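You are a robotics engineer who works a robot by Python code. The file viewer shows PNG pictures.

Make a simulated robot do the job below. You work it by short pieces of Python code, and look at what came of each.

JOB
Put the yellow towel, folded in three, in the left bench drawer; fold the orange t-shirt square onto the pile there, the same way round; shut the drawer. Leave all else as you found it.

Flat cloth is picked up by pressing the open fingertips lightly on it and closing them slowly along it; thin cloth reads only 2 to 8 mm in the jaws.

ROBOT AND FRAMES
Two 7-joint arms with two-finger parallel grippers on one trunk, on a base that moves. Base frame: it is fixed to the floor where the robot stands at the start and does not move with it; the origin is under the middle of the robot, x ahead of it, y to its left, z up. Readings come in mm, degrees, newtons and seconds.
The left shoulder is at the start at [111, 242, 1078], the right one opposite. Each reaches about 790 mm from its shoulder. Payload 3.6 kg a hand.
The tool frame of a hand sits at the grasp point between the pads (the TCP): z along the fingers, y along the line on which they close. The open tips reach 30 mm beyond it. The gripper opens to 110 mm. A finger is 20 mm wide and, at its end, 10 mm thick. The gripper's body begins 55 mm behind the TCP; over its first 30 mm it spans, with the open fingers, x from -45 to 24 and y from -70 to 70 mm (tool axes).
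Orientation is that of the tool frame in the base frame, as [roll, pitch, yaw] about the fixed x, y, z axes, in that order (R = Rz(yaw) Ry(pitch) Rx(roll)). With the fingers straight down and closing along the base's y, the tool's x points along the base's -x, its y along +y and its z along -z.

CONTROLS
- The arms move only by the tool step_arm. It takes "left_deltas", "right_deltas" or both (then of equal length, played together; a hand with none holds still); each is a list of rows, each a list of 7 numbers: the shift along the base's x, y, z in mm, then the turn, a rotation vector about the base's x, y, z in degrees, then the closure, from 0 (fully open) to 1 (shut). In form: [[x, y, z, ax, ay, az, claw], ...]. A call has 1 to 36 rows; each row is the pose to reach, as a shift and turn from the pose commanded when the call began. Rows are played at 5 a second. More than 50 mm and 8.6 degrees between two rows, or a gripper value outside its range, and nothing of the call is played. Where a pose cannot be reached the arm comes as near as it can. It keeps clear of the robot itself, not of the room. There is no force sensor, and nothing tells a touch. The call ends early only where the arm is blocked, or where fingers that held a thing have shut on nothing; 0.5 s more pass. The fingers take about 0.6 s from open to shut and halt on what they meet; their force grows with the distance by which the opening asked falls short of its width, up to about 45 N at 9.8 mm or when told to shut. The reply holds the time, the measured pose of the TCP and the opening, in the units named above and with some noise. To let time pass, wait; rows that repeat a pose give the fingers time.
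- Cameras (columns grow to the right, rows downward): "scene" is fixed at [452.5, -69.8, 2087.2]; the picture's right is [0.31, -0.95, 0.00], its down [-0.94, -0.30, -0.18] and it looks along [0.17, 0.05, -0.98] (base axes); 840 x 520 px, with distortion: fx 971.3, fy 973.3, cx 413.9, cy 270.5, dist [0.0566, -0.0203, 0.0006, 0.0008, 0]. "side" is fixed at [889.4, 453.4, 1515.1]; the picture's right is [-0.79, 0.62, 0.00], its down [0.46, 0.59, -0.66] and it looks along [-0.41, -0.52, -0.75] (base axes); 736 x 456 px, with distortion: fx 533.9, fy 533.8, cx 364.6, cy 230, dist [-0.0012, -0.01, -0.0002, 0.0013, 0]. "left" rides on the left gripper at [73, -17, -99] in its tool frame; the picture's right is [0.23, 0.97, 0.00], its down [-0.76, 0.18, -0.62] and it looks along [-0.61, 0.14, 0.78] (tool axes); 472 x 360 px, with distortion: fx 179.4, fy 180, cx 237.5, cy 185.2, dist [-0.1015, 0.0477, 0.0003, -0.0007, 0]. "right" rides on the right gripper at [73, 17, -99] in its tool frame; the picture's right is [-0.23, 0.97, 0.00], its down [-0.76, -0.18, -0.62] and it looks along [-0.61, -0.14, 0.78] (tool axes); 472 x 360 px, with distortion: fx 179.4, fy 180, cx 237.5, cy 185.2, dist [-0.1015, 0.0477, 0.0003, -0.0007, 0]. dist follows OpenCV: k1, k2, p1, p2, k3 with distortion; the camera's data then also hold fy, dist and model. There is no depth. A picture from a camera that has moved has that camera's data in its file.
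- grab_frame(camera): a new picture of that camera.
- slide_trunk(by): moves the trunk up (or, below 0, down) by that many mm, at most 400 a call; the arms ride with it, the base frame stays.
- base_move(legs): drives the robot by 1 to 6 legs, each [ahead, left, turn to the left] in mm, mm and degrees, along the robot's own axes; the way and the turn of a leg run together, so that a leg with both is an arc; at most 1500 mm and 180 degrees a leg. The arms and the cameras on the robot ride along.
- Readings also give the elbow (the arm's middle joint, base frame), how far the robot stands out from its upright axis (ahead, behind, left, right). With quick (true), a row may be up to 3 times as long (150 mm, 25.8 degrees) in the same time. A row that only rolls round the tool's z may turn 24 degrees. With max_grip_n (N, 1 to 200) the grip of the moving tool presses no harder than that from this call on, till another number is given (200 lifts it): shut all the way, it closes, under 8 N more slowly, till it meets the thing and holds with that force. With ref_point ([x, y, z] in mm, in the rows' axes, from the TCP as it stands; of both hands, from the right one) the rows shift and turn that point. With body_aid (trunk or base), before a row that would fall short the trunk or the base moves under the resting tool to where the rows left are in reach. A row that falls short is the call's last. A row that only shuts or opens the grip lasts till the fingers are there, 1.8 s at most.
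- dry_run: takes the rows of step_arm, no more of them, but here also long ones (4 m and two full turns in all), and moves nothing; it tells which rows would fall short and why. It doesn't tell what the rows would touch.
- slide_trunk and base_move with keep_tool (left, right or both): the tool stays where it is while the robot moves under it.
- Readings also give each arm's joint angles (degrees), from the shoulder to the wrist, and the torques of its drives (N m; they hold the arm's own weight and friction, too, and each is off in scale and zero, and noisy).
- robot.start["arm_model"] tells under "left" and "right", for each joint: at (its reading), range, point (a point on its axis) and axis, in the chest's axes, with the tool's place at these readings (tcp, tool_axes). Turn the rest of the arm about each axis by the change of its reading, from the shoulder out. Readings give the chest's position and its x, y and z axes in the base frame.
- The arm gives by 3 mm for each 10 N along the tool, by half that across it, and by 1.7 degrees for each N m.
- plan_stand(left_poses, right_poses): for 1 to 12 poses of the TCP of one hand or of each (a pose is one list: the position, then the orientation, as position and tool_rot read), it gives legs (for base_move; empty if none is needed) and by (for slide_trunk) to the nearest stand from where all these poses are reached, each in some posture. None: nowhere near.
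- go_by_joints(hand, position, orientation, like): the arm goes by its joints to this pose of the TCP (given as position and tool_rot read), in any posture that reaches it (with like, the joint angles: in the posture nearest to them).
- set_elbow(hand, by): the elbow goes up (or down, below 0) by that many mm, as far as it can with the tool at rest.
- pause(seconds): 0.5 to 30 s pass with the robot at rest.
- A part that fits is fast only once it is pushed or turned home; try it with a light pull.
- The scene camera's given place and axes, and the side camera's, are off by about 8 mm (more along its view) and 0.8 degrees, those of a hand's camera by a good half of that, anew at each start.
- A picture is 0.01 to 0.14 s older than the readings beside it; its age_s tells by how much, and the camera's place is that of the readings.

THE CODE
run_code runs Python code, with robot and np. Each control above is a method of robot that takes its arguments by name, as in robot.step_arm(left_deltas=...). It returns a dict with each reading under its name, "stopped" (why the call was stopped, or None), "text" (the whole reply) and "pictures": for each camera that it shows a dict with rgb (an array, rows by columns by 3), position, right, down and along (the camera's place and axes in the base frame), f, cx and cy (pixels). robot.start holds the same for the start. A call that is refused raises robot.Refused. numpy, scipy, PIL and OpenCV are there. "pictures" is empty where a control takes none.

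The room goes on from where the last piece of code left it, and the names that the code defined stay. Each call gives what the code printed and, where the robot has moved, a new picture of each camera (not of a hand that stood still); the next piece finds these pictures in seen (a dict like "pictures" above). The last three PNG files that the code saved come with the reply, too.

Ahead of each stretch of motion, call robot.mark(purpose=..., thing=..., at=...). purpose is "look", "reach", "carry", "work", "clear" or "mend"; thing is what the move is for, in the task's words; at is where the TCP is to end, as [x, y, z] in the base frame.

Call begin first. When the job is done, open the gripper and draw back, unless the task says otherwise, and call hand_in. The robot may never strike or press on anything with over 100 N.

Request:
begin()

```text
The code runs in /workdir/runs/start0.
time: 0.0
left_position: [460.9, 183.6, 1087.8]
left_tool_rot: [-180.0, 0.1, 179.6]
left_finger_gap: 110.1
left_joint angles: [139.3, 42.1, -96.0, 106.5, 162.2, -123.2, 107.8]
left_joint torques: [11.92, -2.0, 6.38, -3.03, 0.16, -0.02, -0.16]
left_elbow: [319.9, 429.0, 1218.0]
right_position: [382.3, -157.8, 1046.0]
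right_tool_rot: [179.9, 0.1, 179.6]
right_finger_gap: 110.1
right_joint angles: [130.5, 44.2, -84.7, 126.3, -102.2, 119.9, -135.7]
right_joint torques: [12.01, -0.47, 5.72, -3.29, -0.02, -0.05, -0.02]
right_elbow: [329.9, -438.0, 1185.9]
trunk travel left (down, up): [-196.0, 567.0]
robot x, y, heading: [1.3, 3.5, 0.0]
stands out: [520.0, 280.0, 500.0, 500.0]
chest position: [92.9, -0.0, 1083.1]
chest axes: [[0.9666, 0.0, -0.2562], [0.0, 1.0, 0.0], [0.2562, 0.0, 0.9666]]
at 0 s; pictures: scene, right, left, side
```

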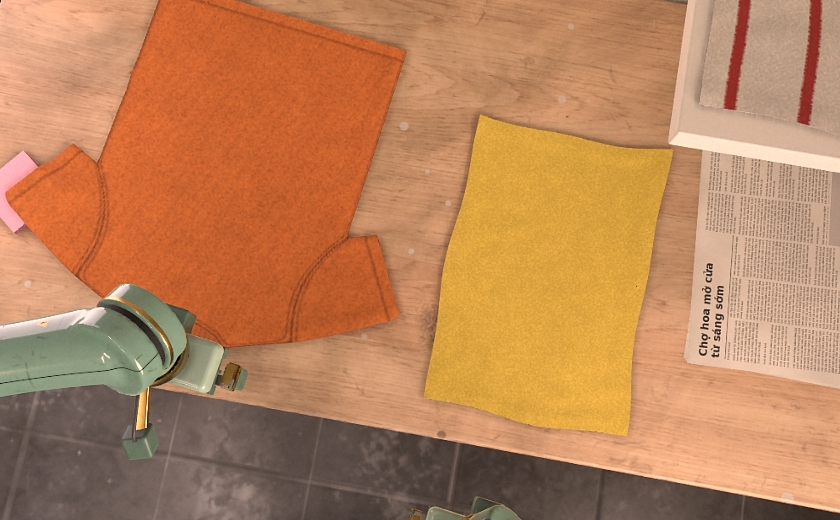

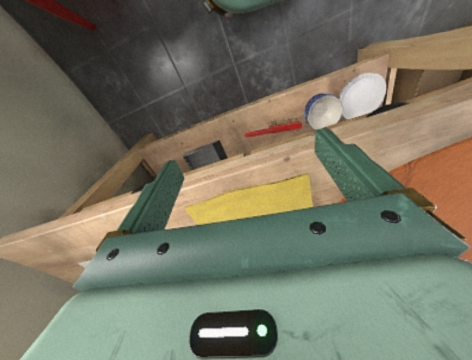

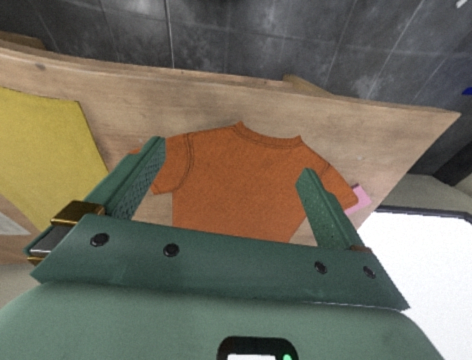

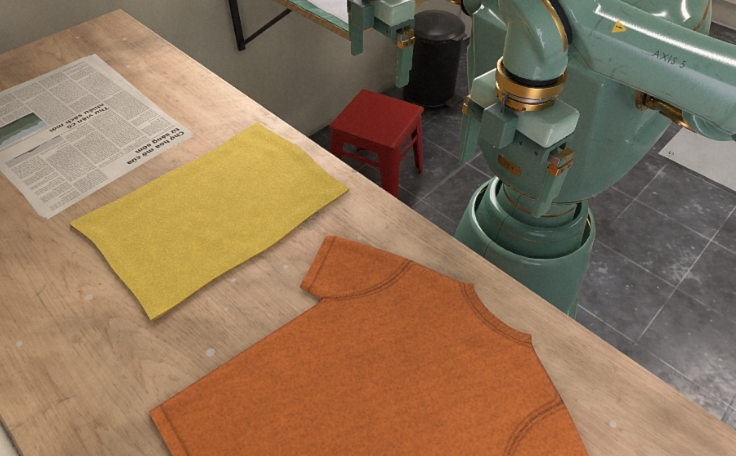

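```python
import numpy as np, cv2, json
from PIL import Image
print(robot.start.keys())
for k,v in robot.start.items():
    if k not in('pictures','text'): print(k, v)
for c,p in robot.start['pictures'].items():
    print(c,{k:(v if k!='rgb' else v.shape) for k,v in p.items()})
print([m for m in dir(robot) if not m.startswith('_')])
import os; print(os.getcwd(), os.listdir('.'))
for c in ['right','left']:
    im=Image.fromarray(robot.start['pictures'][c]['rgb']); im.resize((im.width*3,im.height*3),Image.LANCZOS).save(f'{c}_big.png')
```

```text
dict_keys(['stopped', 'text', 'time', 'left_position', 'left_tool_rot', 'left_finger_gap', 'left_joint angles', 'left_joint torques', 'left_elbow', 'right_position', 'right_tool_rot', 'right_finger_gap', 'right_joint angles', 'right_joint torques', 'right_elbow', 'trunk travel left (down, up)', 'robot x, y, heading', 'stands out', 'chest position', 'chest axes', 'pictures', 'arm_model'])
stopped None
time 0.0
left_position [460.9, 183.6, 1087.8]
left_tool_rot [-180.0, 0.1, 179.6]
left_finger_gap 110.1
left_joint angles [139.3, 42.1, -96.0, 106.5, 162.2, -123.2, 107.8]
left_joint torques [11.92, -2.0, 6.38, -3.03, 0.16, -0.02, -0.16]
left_elbow [319.9, 429.0, 1218.0]
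right_position [382.3, -157.8, 1046.0]
right_tool_rot [179.9, 0.1, 179.6]
right_finger_gap 110.1
right_joint angles [130.5, 44.2, -84.7, 126.3, -102.2, 119.9, -135.7]
right_joint torques [12.01, -0.47, 5.72, -3.29, -0.02, -0.05, -0.02]
right_elbow [329.9, -438.0, 1185.9]
trunk travel left (down, up) [-196.0, 567.0]
robot x, y, heading [1.3, 3.5, 0.0]
stands out [520.0, 280.0, 500.0, 500.0]
chest position [92.9, -0.0, 1083.1]
chest axes [[0.9666, 0.0, -0.2562], [0.0, 1.0, 0.0], [0.2562, 0.0, 0.9666]]
arm_model {'left': {'at': [139.35, 42.11, -96.01, 106.48, 162.17, -123.2, 107.78], 'range': [[-66.0, 170.0], [-23.0, 147.0], [-147.0, 147.0], [2.0, 144.0], [-164.0, 164.0], [-164.0, 164.0], [-172.0, 172.0]], 'point': [[19.3, 173.7, 0.1], [19.3, 241.7, 0.1], [64.5, 304.5, 52.9], [184.9, 429.4, 188.6], [235.4, 359.3, 232.0], [305.0, 183.5, 282.9], [319.2, 183.5, 229.8]], 'axis': [[0.0, -1.0, 0.0], [-0.7591, 0.0, 0.651], [-0.483, -0.6705, -0.5631], [0.7092, 0.0776, -0.7007], [-0.3554, 0.8977, -0.2603], [-0.9238, 0.27, 0.2713], [-0.2579, -0.0006, 0.9662]], 'slides': [False, False, False, False, False, False, False], 'tcp': [354.0, 183.6, 99.4], 'tool_axes': [[-0.9662, 0.0072, -0.2578], [0.0068, 1.0, 0.0025], [0.2579, 0.0006, -0.9662]]}, 'right': {'at': [130.48, 44.22, -84.71, 126.32, -102.23, 119.9, -135.65], 'range': [[-66.0, 170.0], [-23.0, 147.0], [-147.0, 147.0], [2.0, 144.0], [-164.0, 164.0], [-164.0, 164.0], [-172.0, 172.0]], 'point': [[19.3, -173.7, 0.1], [19.3, -241.7, 0.1], [70.3, -307.0, 43.7], [202.9, -438.5, 160.6], [228.8, -351.5, 193.8], [239.5, -158.0, 222.1], [253.7, -157.9, 168.9]], 'axis': [[0.0, -1.0, 0.0], [0.6497, 0.0, -0.7602], [0.5448, -0.6974, 0.4656], [-0.6958, -0.066, 0.7152], [0.0544, 0.9881, 0.1442], [-0.4513, 0.6242, -0.6378], [0.2589, 0.0016, -0.9659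]], 'slides': [False, False, False, False, False, False, False], 'tcp': [288.7, -157.7, 38.5], 'tool_axes': [[-0.9659, 0.0068, -0.2589], [0.0062, 1.0, 0.0033], [0.2589, 0.0016, -0.9659]]}}
scene {'position': array([ 452.5,  -69.8, 2087.2]), 'right': array([ 0.3067, -0.9518,  0.    ]), 'down': array([-0.937 , -0.302 , -0.1757]), 'along': array([ 0.1673,  0.0539, -0.9844]), 'f': 971.3, 'cx': 413.9, 'cy': 270.5, 'fy': 973.3, 'dist': array([ 0.0566, -0.0203,  0.0006,  0.0008,  0.    ]), 'model': 'radial', 'age_s': 0.049, 'rgb': (520, 840, 3)}
right {'position': array([ 309.3, -139.9, 1144. ]), 'right': array([0.2351, 0.972 , 0.0013]), 'down': array([ 0.7588, -0.1844,  0.6247]), 'along': array([ 0.6074, -0.1459, -0.7809]), 'f': 179.4, 'cx': 237.5, 'cy': 185.2, 'fy': 180.0, 'dist': array([-0.1015,  0.0477,  0.0003, -0.0007,  0.    ]), 'model': 'radial', 'age_s': 0.027, 'rgb': (360, 472, 3)}
left {'position': array([ 387.2,  166.8, 1187. ]), 'right': array([-2.189e-01,  9.758e-01, -2.000e-04]), 'down': array([0.7624, 0.1711, 0.6241]), 'along': array([ 0.609 ,  0.1364, -0.7814]), 'f': 179.4, 'cx': 237.5, 'cy': 185.2, 'fy': 180.0, 'dist': array([-0.1015,  0.0477,  0.0003, -0.0007,  0.    ]), 'model': 'radial', 'age_s': 0.036, 'rgb': (360, 472, 3)}
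side {'position': array([ 889.4,  453.4, 1515.1]), 'right': array([-0.7869,  0.617 ,  0.    ]), 'down': array([ 0.4622,  0.5895, -0.6625]), 'along': array([-0.4088, -0.5214, -0.7491]), 'f': 533.9, 'cx': 364.6, 'cy': 230.0, 'fy': 533.8, 'dist': array([-0.0012, -0.01  , -0.0002,  0.0013,  0.    ]), 'model': 'radial', 'age_s': 0.038, 'rgb': (456, 736, 3)}
['Refused', 'start']
/workdir/runs/start0 ['now.json', '.link', '.new', '.mark', '.shown', 'printed.txt', 'pics']
at 0 s; pictures: right_big.png, left_big.png
```

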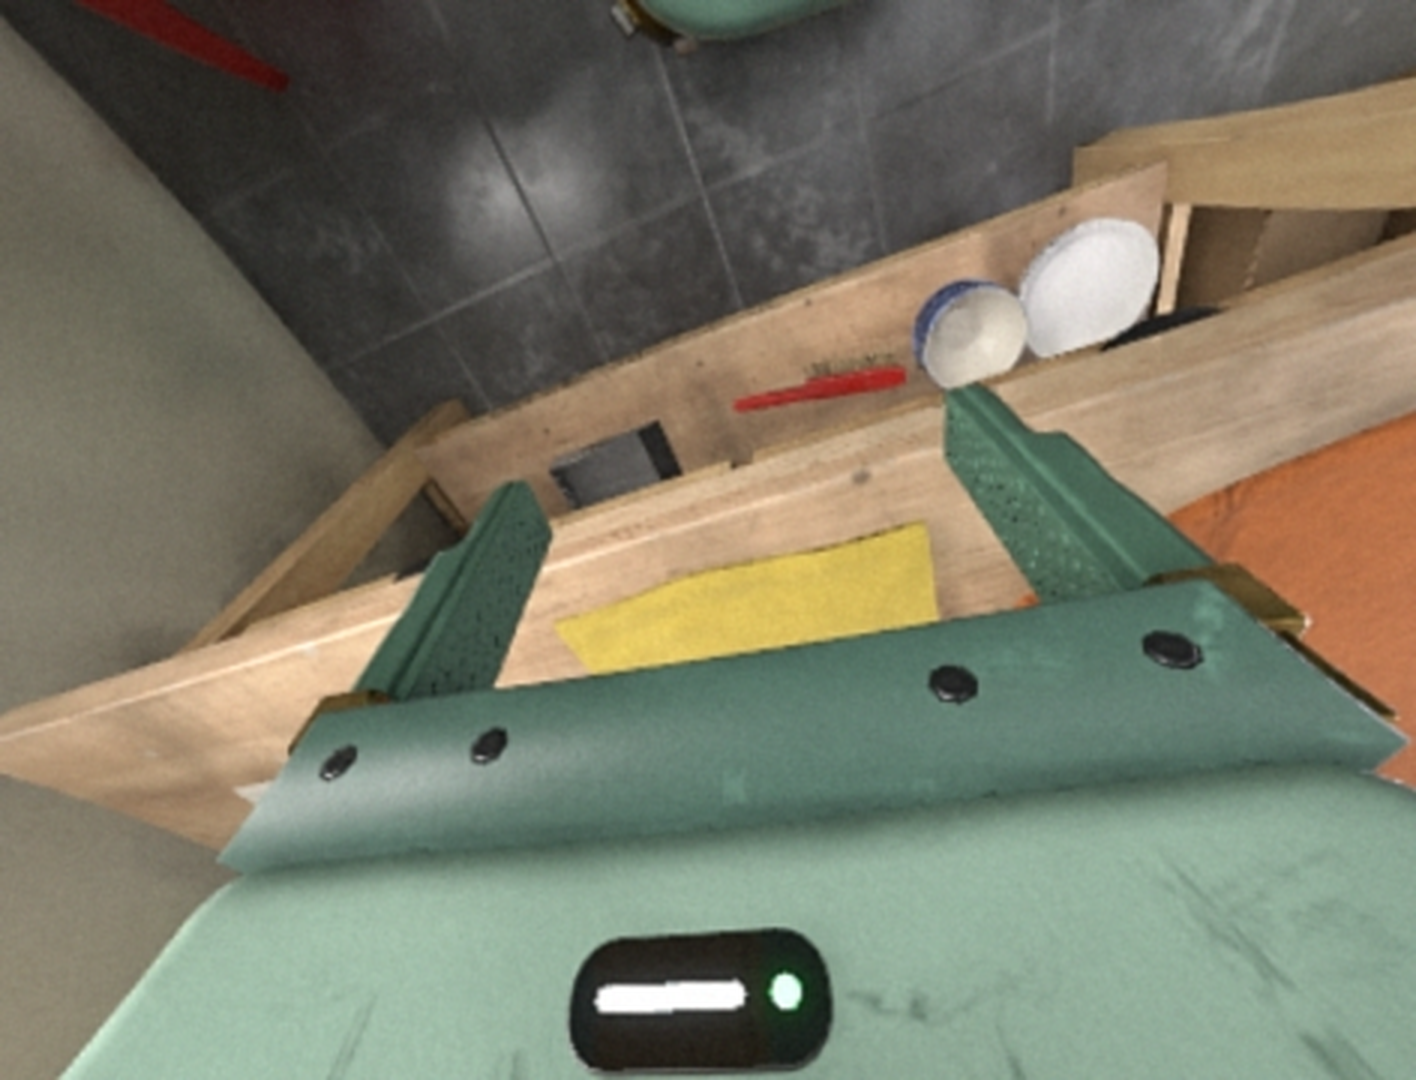

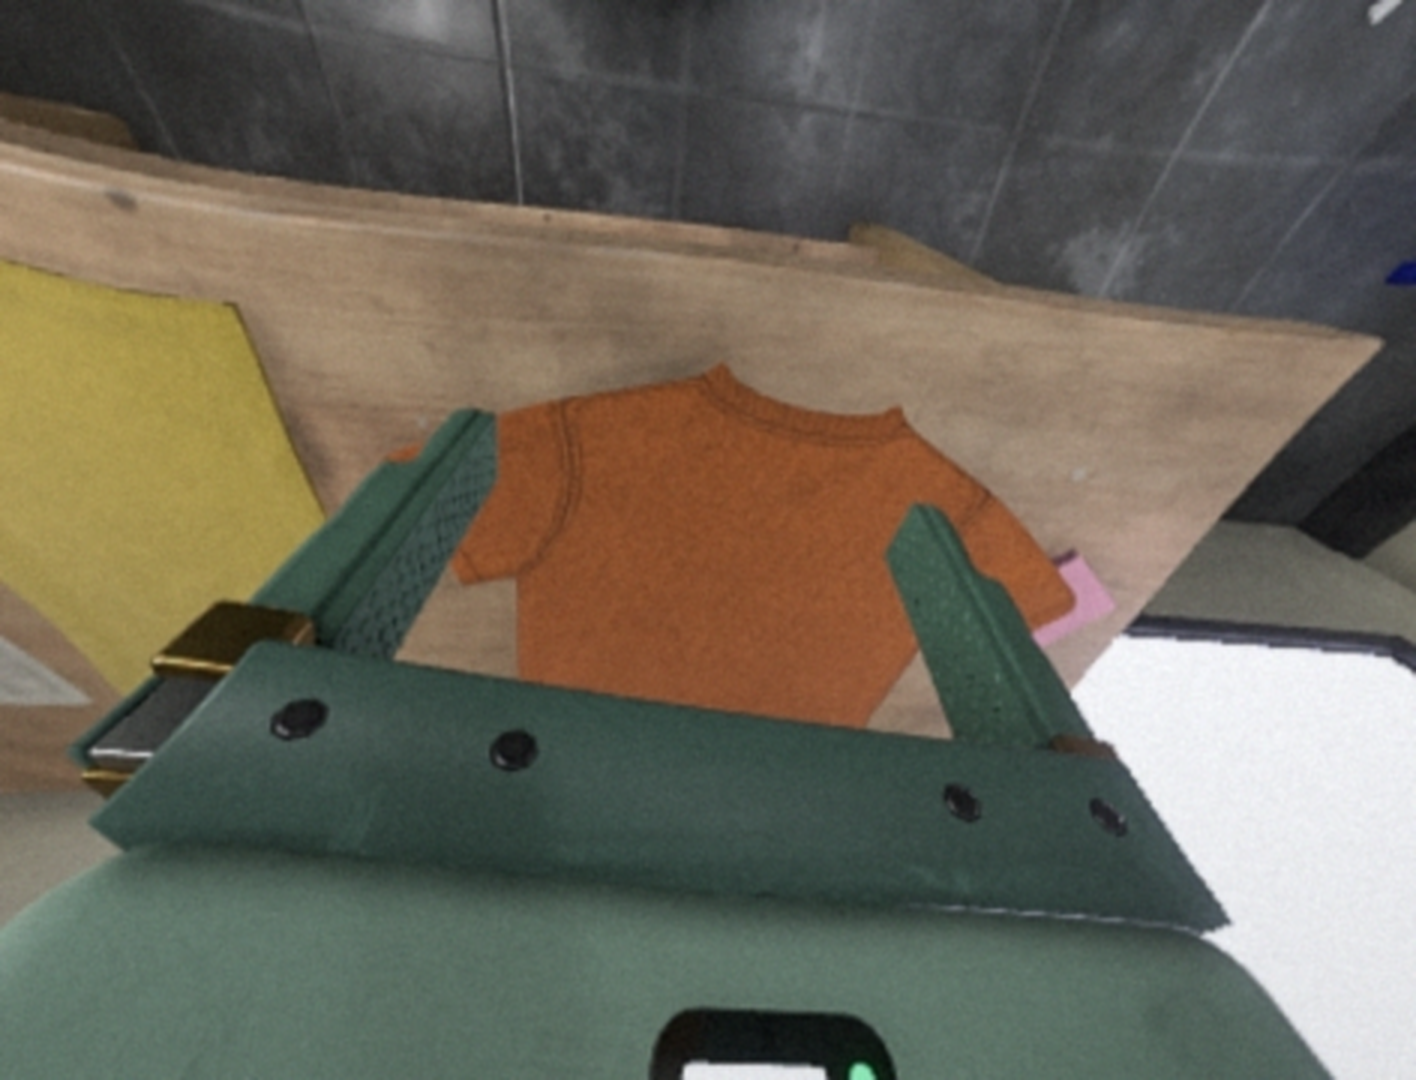

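```python
from scipy.spatial.transform import Rotation as Rot
def K(p): return np.array([[p['f'],0,p['cx']],[0,p['fy'],p['cy']],[0,0,1.]])
def Rm(p): return np.array([p['right'],p['down'],p['along']],float)
def ray(p,uv):
    uv=np.array(uv,float).reshape(-1,1,2)
    n=cv2.undistortPointsIter(uv,K(p),np.array(p['dist'],float),None,None,(cv2.TERM_CRITERIA_COUNT|cv2.TERM_CRITERIA_EPS,100,1e-9)).reshape(-1,2)
    d=np.c_[n,np.ones(len(n))]@Rm(p)
    return d/np.linalg.norm(d,axis=1)[:,None]
def onz(p,uv,z):
    d=ray(p,uv); t=(z-p['position'][2])/d[:,2]
    return p['position']+d*t[:,None]
def onx(p,uv,x):
    d=ray(p,uv); t=(x-p['position'][0])/d[:,0]
    return p['position']+d*t[:,None]
def proj(p,P):
    P=np.array(P,float).reshape(-1,3)
    c=(P-p['position'])@Rm(p).T
    x=c[:,0]/c[:,2];y=c[:,1]/c[:,2];k1,k2,p1,p2,k3=p['dist']
    r2=x*x+y*y;g=1+k1*r2+k2*r2*r2+k3*r2**3
    xd=x*g+2*p1*x*y+p2*(r2+2*x*x);yd=y*g+p1*(r2+2*y*y)+2*p2*x*y
    uv=np.c_[p['f']*xd+p['cx'],p['fy']*yd+p['cy']]
    uv[c[:,2]<=1]=-1e4
    return uv
def tri(*obs):
    A=np.zeros((3,3));b=np.zeros(3);L=[]
    for p,uv in obs:
        d=ray(p,uv)[0];M=np.eye(3)-np.outer(d,d);A+=M;b+=M@p['position'];L.append((M,p['position']))
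    X=np.linalg.solve(A,b)
    return X.round(1),[round(float(np.linalg.norm(M@(X-o))),1) for M,o in L]
def ortho(p,z,x0,x1,y0,y1,s=1.0,grid=50,name=None):
    # picture up = +x, picture left = +y
    xs=np.arange(x1,x0,-1/s);ys=np.arange(y1,y0,-1/s)
    X,Y=np.meshgrid(xs,ys,indexing='ij')
    uv=proj(p,np.c_[X.ravel(),Y.ravel(),np.full(X.size,z)]).reshape(X.shape+(2,)).astype(np.float32)
    im=cv2.remap(np.ascontiguousarray(p['rgb']),uv[...,0],uv[...,1],cv2.INTER_CUBIC)
    if grid:
        ov=im.copy()
        for x in range(int(np.ceil(x0/grid)*grid),int(x1),grid):
            r=int((x1-x)*s);cv2.line(ov,(0,r),(im.shape[1],r),(0,255,255),1)
        for y in range(int(np.ceil(y0/grid)*grid),int(y1),grid):
            c=int((y1-y)*s);cv2.line(ov,(c,0),(c,im.shape[0]),(0,255,255),1)
        im=cv2.addWeighted(im,0.75,ov,0.25,0)
        for x in range(int(np.ceil(x0/grid)*grid),int(x1),grid):
            r=int((x1-x)*s);cv2.putText(im,str(x),(2,r-2),0,0.4,(255,255,255),1)
        for y in range(int(np.ceil(y0/grid)*grid),int(y1),grid):
            c=int((y1-y)*s);cv2.putText(im,str(y),(c+2,12),0,0.4,(255,255,255),1)
    if name: Image.fromarray(im).save(name)
    return im
def crop(p,u0,v0,u1,v1,s,name,step=None):
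    im=Image.fromarray(p['rgb']).crop((u0,v0,u1,v1)).resize((int((u1-u0)*s),int((v1-v0)*s)),Image.BICUBIC)
    im=np.array(im)
    if step:
        for u in range(int(np.ceil(u0/step)*step),u1,step):
            c=int((u-u0+0.5)*s);cv2.line(im,(c,0),(c,8),(0,255,255),1);cv2.putText(im,str(u),(c+2,20),0,0.4,(0,255,255),1)
        for v in range(int(np.ceil(v0/step)*step),v1,step):
            r=int((v-v0+0.5)*s);cv2.line(im,(0,r),(8,r),(0,255,255),1);cv2.putText(im,str(v),(10,r+4),0,0.4,(0,255,255),1)
    Image.fromarray(im).save(name)
P0=robot.start['pictures'];sc,sd,lf,rt=P0['scene'],P0['side'],P0['left'],P0['right']
for a,b in zip([(481,115),(672,150),(627,435),(425,398),(405,50),(378,235),(398,316),(404,126),(686,360)],[(150,320),(70,225),(258,124),(349,189),(150,412),(301,287),(326,236),(210,352),(192,136)]):
    print(tri((sc,a),(sd,b)))
print(tri((sc,(425,398)),(sd,(349,189)),(lf,(78,101)),(rt,(308,174))))
print(tri((lf,(78,101)),(rt,(308,174))))
print(tri((lf,(40,67)),(rt,(287,159))),tri((lf,(40,67)),(rt,(287,159)),(sc,(441,434))))
```

```text
(array([876.5, -25.8, 896.9]), [3.5, 3.5])
(array([ 905.9, -269.5,  895. ]), [2.7, 2.7])
(array([ 543.6, -311.1,  894.8]), [1.1, 1.1])
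(array([511.5, -67. , 891.9]), [2.3, 2.3])
(array([929.3,  94.3, 896.5]), [2.6, 2.6])
(array([686.3,  51.3, 893.3]), [2.1, 2.1])
(array([599.3,  -5.8, 890. ]), [4.7, 4.7])
(array([834.4,  63.8, 891. ]), [3.8, 3.8])
(array([ 655. , -356.7,  892.4]), [3.3, 3.3])
(array([509.5, -65.8, 892.4]), [0.3, 4.7, 4.0, 3.7])
(array([504.5, -63.4, 897.4]), [1.0, 1.0])
(array([469.6, -96.5, 895.1]), [0.1, 0.1]) (array([471.9, -97.1, 893.1]), [2.0, 1.4, 2.7])
at 0 s; pictures: none, as the robot has not moved
```

```python
ZT=892
a=ortho(sc,ZT,350,1150,-650,650,1.0,name='o_scene.png')
b=ortho(sd,ZT,350,1150,-650,650,1.0,name='o_side.png')
crop(rt,100,100,380,220,5,'rt_crop.png',20)
```

```text
at 0 s; pictures: o_scene.png, o_side.png, rt_crop.png
```

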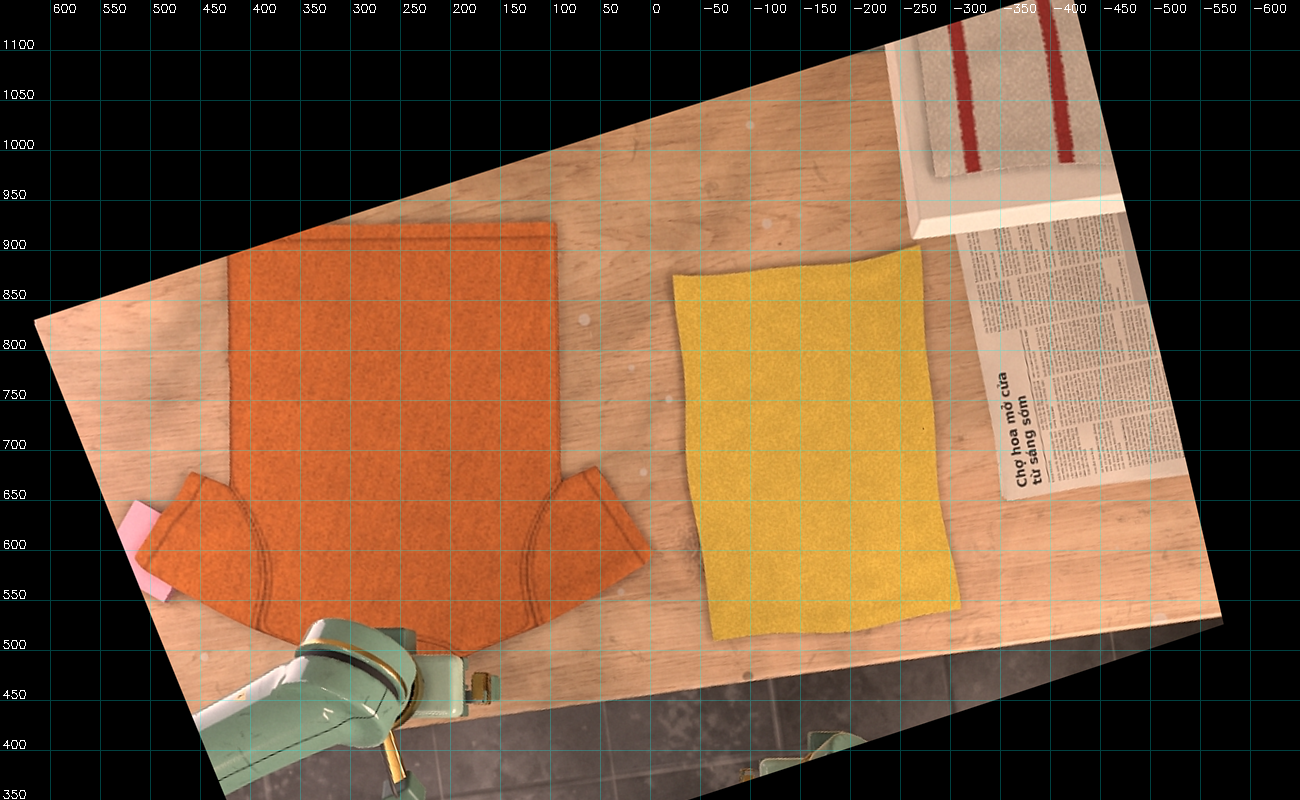

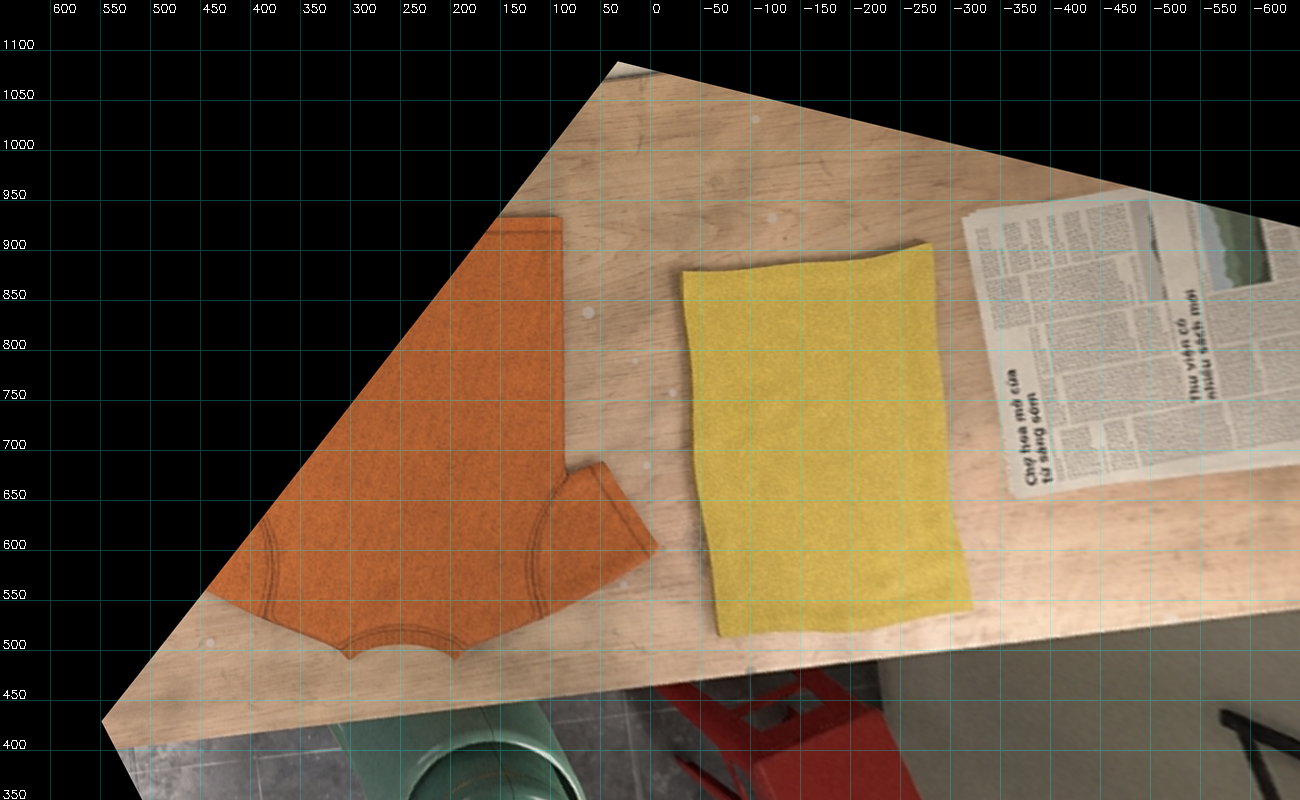

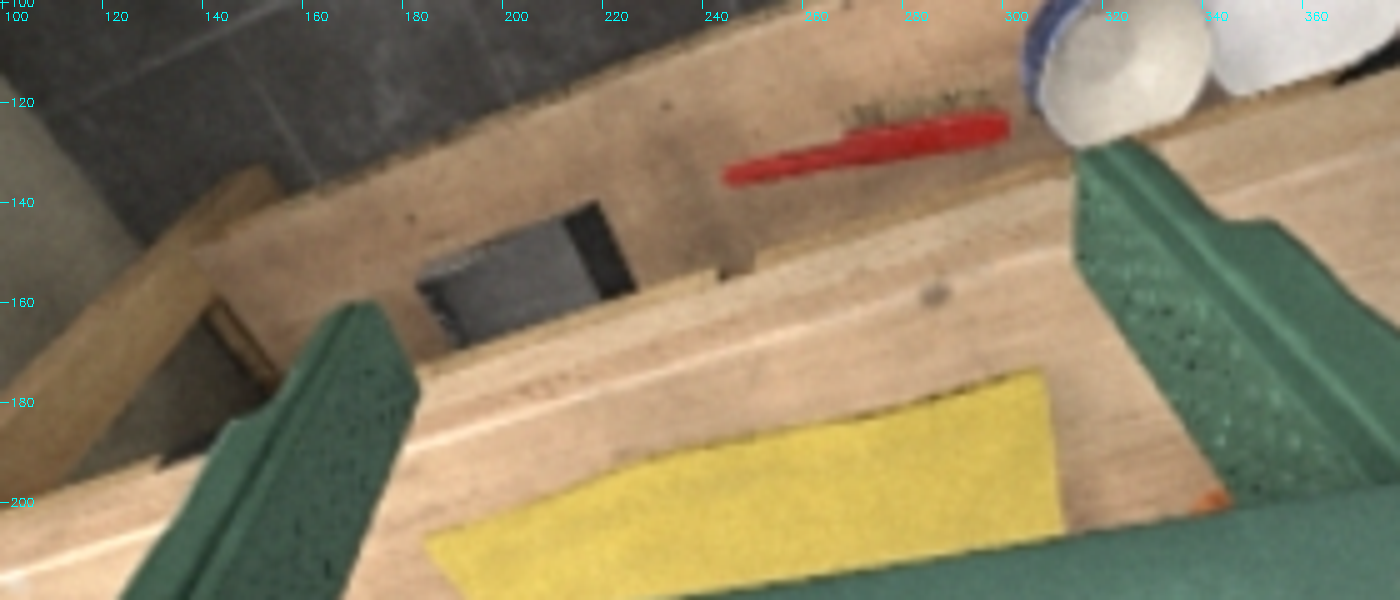

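```python
e=onz(sc,[(185,392),(300,413),(500,447),(700,481),(838,505)],ZT);print(e.round(0))
e2=onz(sd,[(130,16),(300,148),(450,265),(600,380),(700,455)],ZT);print(e2.round(0))
print(np.polyfit(e[:,1],e[:,0],1),np.polyfit(e2[:,1],e2[:,0],1))
print('left cam edge',onz(lf,[(460,114),(400,105),(300,90),(200,80),(100,70),(5,56)],ZT).round(0))
print('right cam edge',onz(rt,[(2,246),(100,212),(200,184),(300,155),(400,122),(470,100)],ZT).round(0))
TH=np.radians(7.5);U=np.array([np.cos(TH),np.sin(TH),0]);V=np.array([-np.sin(TH),np.cos(TH),0]);O=np.array([457,0,0.])
def onfront(p,uv,d):
    r=ray(p,uv);t=((O+U*d-p['position'])@U)/(r@U);return p['position']+r*t[:,None]
for d in (0,20,40,60):
    print(d);print(onfront(rt,[(247,152),(367,116),(406,103),(132,191),(470,78),(387,67),(142,156)],d).round(0))
crop(rt,330,20,472,140,8,'rt_crop.png',20)
```

```text
[[ 427.  215.  892.]
 [ 446.   74.  892.]
 [ 482. -170.  892.]
 [ 518. -408.  892.]
 [ 542. -568.  892.]]
[[ 570. -876.  892.]
 [ 519. -208.  892.]
 [ 493.  151.  892.]
 [ 473.  398.  892.]
 [ 460.  524.  892.]]
[-1.47213816e-01  4.57759946e+02] [-7.73619894e-02  5.02876766e+02]
left cam edge [[ 392.  541.  892.]
 [ 398.  439.  892.]
 [ 416.  271.  892.]
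 [ 437.  122.  892.]
 [ 453.  -22.  892.]
 [ 470. -132.  892.]]
right cam edge [[ 555. -809.  892.]
 [ 507. -491.  892.]
 [ 487. -252.  892.]
 [ 469.  -75.  892.]
 [ 446.   73.  892.]
 [ 438.  146.  892.]]
0
[[ 478. -161.  828.]
 [ 450.   56.  841.]
 [ 442.  114.  842.]
 [ 517. -454.  822.]
 [ 432.  190.  835.]
 [ 429.  210.  638.]
 [ 528. -542.  593.]]
20
[[ 499. -164.  790.]
 [ 467.   80.  805.]
 [ 458.  145.  805.]
 [ 542. -492.  783.]
 [ 447.  231.  798.]
 [ 444.  253.  576.]
 [ 555. -591.  526.]]
40
[[ 519. -166.  751.]
 [ 484.  103.  768.]
 [ 474.  176.  768.]
 [ 567. -530.  744.]
 [ 462.  271.  761.]
 [ 458.  295.  515.]
 [ 582. -640.  459.]]
60
[[ 540. -169.  713.]
 [ 501.  127.  731.]
 [ 490.  207.  731.]
 [ 592. -568.  705.]
 [ 477.  311.  723.]
 [ 473.  338.  453.]
 [ 608. -689.  392.]]
at 0 s; pictures: rt_crop.png
```

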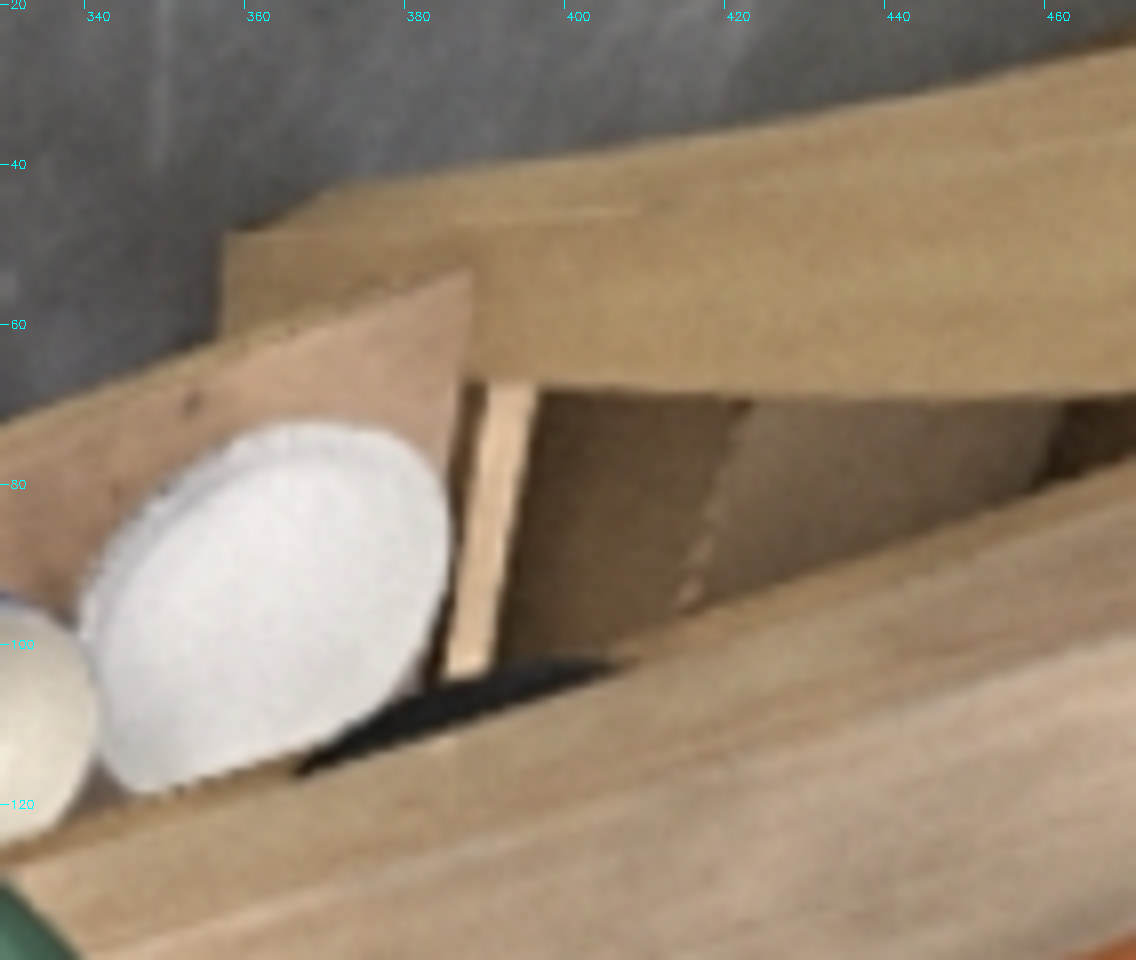

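```python
def show(r):
    print({k:v for k,v in r.items() if k not in('pictures','text')})
for x in (700,780,850,930):
    try:
        r=robot.dry_run(left_deltas=[[x-461,250-184,920-1088,0,0,0,0]])
        print(x,r['text'])
    except Exception as ex: print(x,ex)
r=robot.plan_stand(left_poses=[[910,400,920,180,0,180],[500,400,920,180,0,180]],right_poses=[[910,110,920,180,0,180],[500,110,920,180,0,180]]);print(r['text'])
crop(sd,400,0,736,340,3.5,'sd_crop.png',40)
```

```text
700 every row is in reach
780 left hand would fall short: row 1 (row 1: the arm is stretched; short by 78.0 mm and 0.0 degrees; no clear posture reaches the last pose from here; it does with the base 100.0 mm ahead and 0.0 to the left and the trunk moved by -150.0; with body_aid the robot looks for a place from which the rows are in reach)
850 left hand would fall short: row 1 (row 1: the arm is stretched; short by 156.0 mm and 0.0 degrees; no clear posture reaches the last pose from here; it does with the base 200.0 mm ahead and 0.0 to the left; with body_aid the robot looks for a place from which the rows are in reach)
930 left hand would fall short: row 1 (row 1: the arm is stretched; short by 242.0 mm and 0.0 degrees; no clear posture reaches the last pose from here; it does with the base 300.0 mm ahead and 0.0 to the left; with body_aid the robot looks for a place from which the rows are in reach)
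legs: None
by: None
at 0 s; pictures: scene, side, sd_crop.png
```

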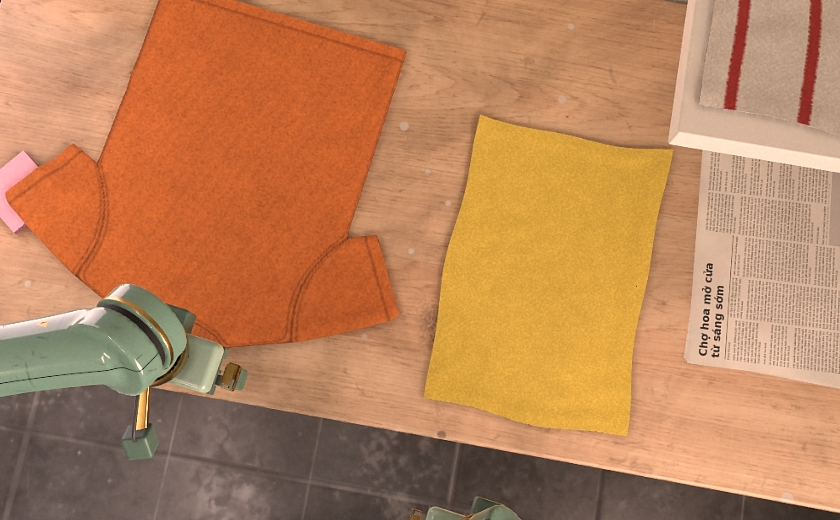

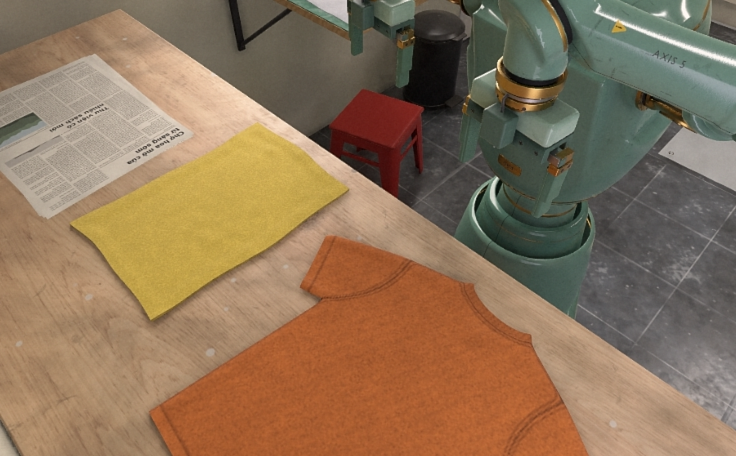

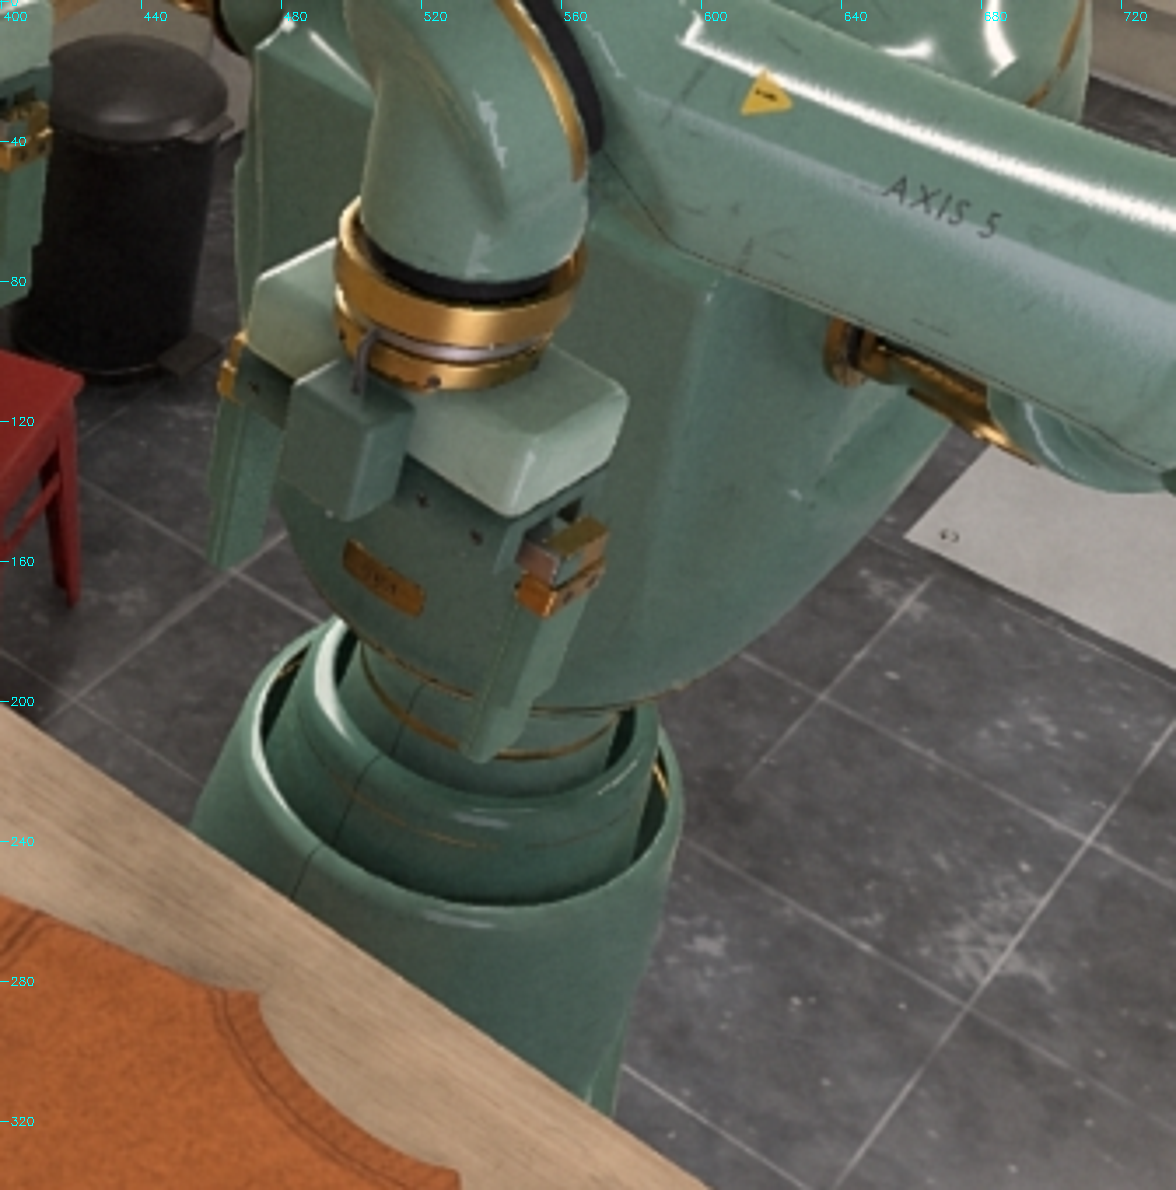

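```python
print('stool feet',onz(sd,[(418,171),(396,200)],0).round(0),onz(rt,[(95,28)],0).round(0))
for z in (300,350,400,450): print(z,onz(sd,[(361,90),(424,107),(394,148),(330,125)],z).round(0).tolist())
print('legs',onz(rt,[(358,49),(370,43),(152,133)],0).round(0),onz(lf,[(284,76),(295,75),(42,40)],0).round(0))
print('shelf corner',tri((rt,(388,53)),(lf,(290,82))))
print('leg foot',tri((rt,(370,43)),(lf,(284,76))))
print('base front',onz(rt,[(207,8),(230,14),(270,5)],50).round(0))
print('wall',onz(rt,[(60,63),(125,147)],0).round(0))
def B(P):
    P=np.array(P,float).reshape(-1,3)-O
    return np.c_[P@U,P@V,P[:,2]].round(1)
def W(u,v,z): return O+u*U+v*V+np.array([0,0,z])
print(B(onz(sc,[(481,115),(672,150),(627,435),(425,398)],895)))
print(B(e))
crop(sc,400,90,700,460,3,'towel.png',20)
crop(lf,200,100,400,240,6,'lf_crop.png',20)
```

```text
stool feet [[-318. -723.    0.]
 [-134. -650.    0.]] [[  72. -803.    0.]]
300 [[-219.0, -983.0, 300.0], [-338.0, -746.0, 300.0], [-92.0, -632.0, 300.0], [8.0, -877.0, 300.0]]
350 [[-173.0, -924.0, 350.0], [-288.0, -696.0, 350.0], [-52.0, -587.0, 350.0], [45.0, -822.0, 350.0]]
400 [[-127.0, -865.0, 400.0], [-237.0, -647.0, 400.0], [-12.0, -542.0, 400.0], [81.0, -767.0, 400.0]]
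450 [[-82.0, -806.0, 450.0], [-187.0, -598.0, 450.0], [29.0, -498.0, 450.0], [117.0, -713.0, 450.0]]
legs [[ 458.  480.    0.]
 [ 448.  534.    0.]
 [ 623. -810.    0.]] [[ 457.  461.    0.]
 [ 437.  523.    0.]
 [ 593. -830.    0.]]
shelf corner (array([454.6, 412.6, 330. ]), [1.6, 1.6])
leg foot (array([434.3, 413.2, 202.3]), [11.0, 11.0])
base front [[ 138. -238.   50.]
 [ 180. -142.   50.]
 [ 195.   39.   50.]]
wall [[  148. -1090.     0.]
 [  667. -1058.     0.]]
[[ 410.   -78.5  895. ]
 [ 407.2 -324.5  895. ]
 [  44.4 -319.   895. ]
 [  43.5  -71.9  895. ]]
[[  -1.4  217.2  892. ]
 [  -1.3   74.4  892. ]
 [   2.5 -171.4  892. ]
 [   7.1 -412.2  892. ]
 [  10.  -574.2  892. ]]
at 0 s; pictures: towel.png, lf_crop.png
```

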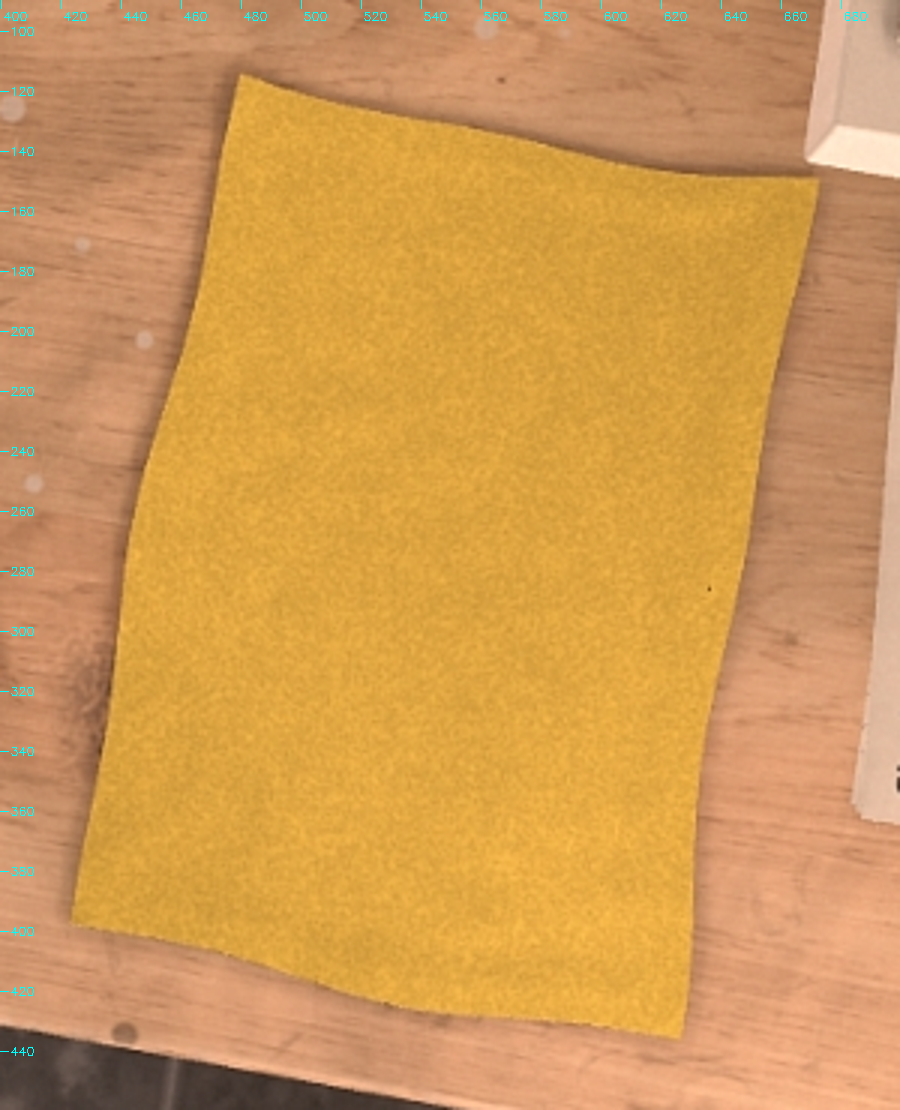

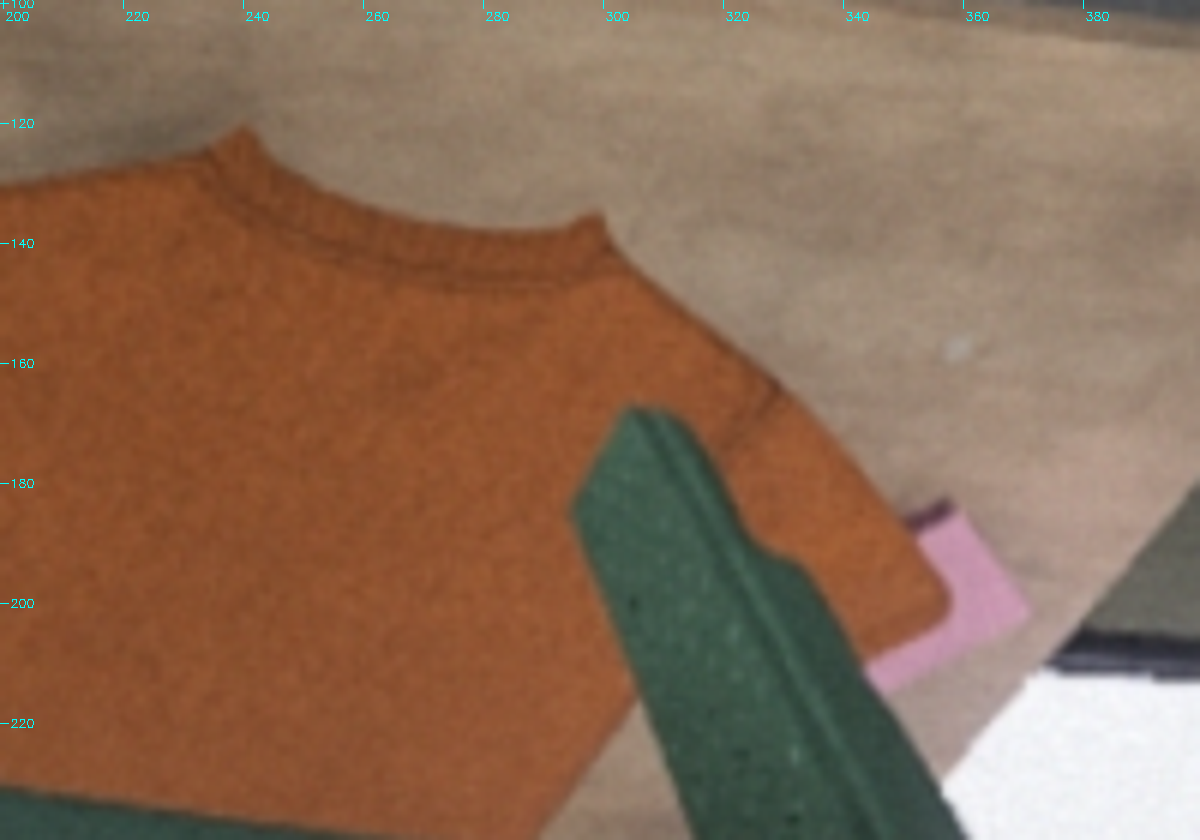

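```python
for z in range(900,1900,100):
    Pz=onz(sc,[(670,145),(839,172)],z)
    print(z,Pz.round(0).tolist(),B(Pz)[0],proj(sd,Pz).round(0).tolist(),proj(lf,Pz).round(0).tolist(),proj(rt,Pz).round(0).tolist())
crop(sc,620,0,840,200,5,'shelf.png',20)
crop(sd,0,0,240,456,2.5,'sd_crop.png',40)
```

```text
900 [[907.0, -264.0, 900.0], [936.0, -472.0, 900.0]] [ 411.5 -320.   900. ] [[71.0, 225.0], [15.0, 163.0]] [[48.0, 236.0], [-62.0, 238.0]] [[244.0, 284.0], [188.0, 293.0]]
1000 [[868.0, -247.0, 1000.0], [896.0, -438.0, 1000.0]] [ 375.7 -298.8 1000. ] [[73.0, 173.0], [17.0, 116.0]] [[1.0, 269.0], [-198.0, 289.0]] [[247.0, 316.0], [187.0, 322.0]]
1100 [[830.0, -231.0, 1100.0], [855.0, -404.0, 1100.0]] [ 339.9 -277.7 1100. ] [[76.0, 110.0], [20.0, 60.0]] [[-141.0, 354.0], [-739.0, 489.0]] [[253.0, 365.0], [183.0, 369.0]]
1200 [[792.0, -215.0, 1200.0], [814.0, -371.0, 1200.0]] [ 304.1 -256.5 1200. ] [[79.0, 34.0], [23.0, -8.0]] [[-1252.0, 1001.0], [-5476.0, 2427.0]] [[267.0, 488.0], [170.0, 479.0]]
1300 [[754.0, -198.0, 1300.0], [773.0, -337.0, 1300.0]] [ 268.3 -235.3 1300. ] [[83.0, -61.0], [27.0, -92.0]] [[-59625.0, 39741.0], [-275365.0, 134034.0]] [[421.0, 1908.0], [40.0, 1356.0]]
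1400 [[715.0, -182.0, 1400.0], [733.0, -303.0, 1400.0]] [ 232.5 -214.1 1400. ] [[89.0, -180.0], [34.0, -197.0]] [[-10000.0, -10000.0], [-10000.0, -10000.0]] [[58525.0, 506937.0], [-9471.0, 85289.0]]
1500 [[677.0, -166.0, 1500.0], [692.0, -269.0, 1500.0]] [ 196.7 -193.  1500. ] [[99.0, -332.0], [44.0, -332.0]] [[-10000.0, -10000.0], [-10000.0, -10000.0]] [[-10000.0, -10000.0], [-10000.0, -10000.0]]
1600 [[639.0, -149.0, 1600.0], [651.0, -235.0, 1600.0]] [ 160.9 -171.8 1600. ] [[119.0, -516.0], [65.0, -497.0]] [[-10000.0, -10000.0], [-10000.0, -10000.0]] [[-10000.0, -10000.0], [-10000.0, -10000.0]]
1700 [[601.0, -133.0, 1700.0], [610.0, -201.0, 1700.0]] [ 125.1 -150.6 1700. ] [[172.0, -644.0], [119.0, -631.0]] [[-10000.0, -10000.0], [-10000.0, -10000.0]] [[-10000.0, -10000.0], [-10000.0, -10000.0]]
1800 [[562.0, -117.0, 1800.0], [570.0, -167.0, 1800.0]] [  89.3 -129.4 1800. ] [[367.0, 198.0], [308.0, -106.0]] [[-10000.0, -10000.0], [-10000.0, -10000.0]] [[-10000.0, -10000.0], [-10000.0, -10000.0]]
at 0 s; pictures: shelf.png, sd_crop.png
```

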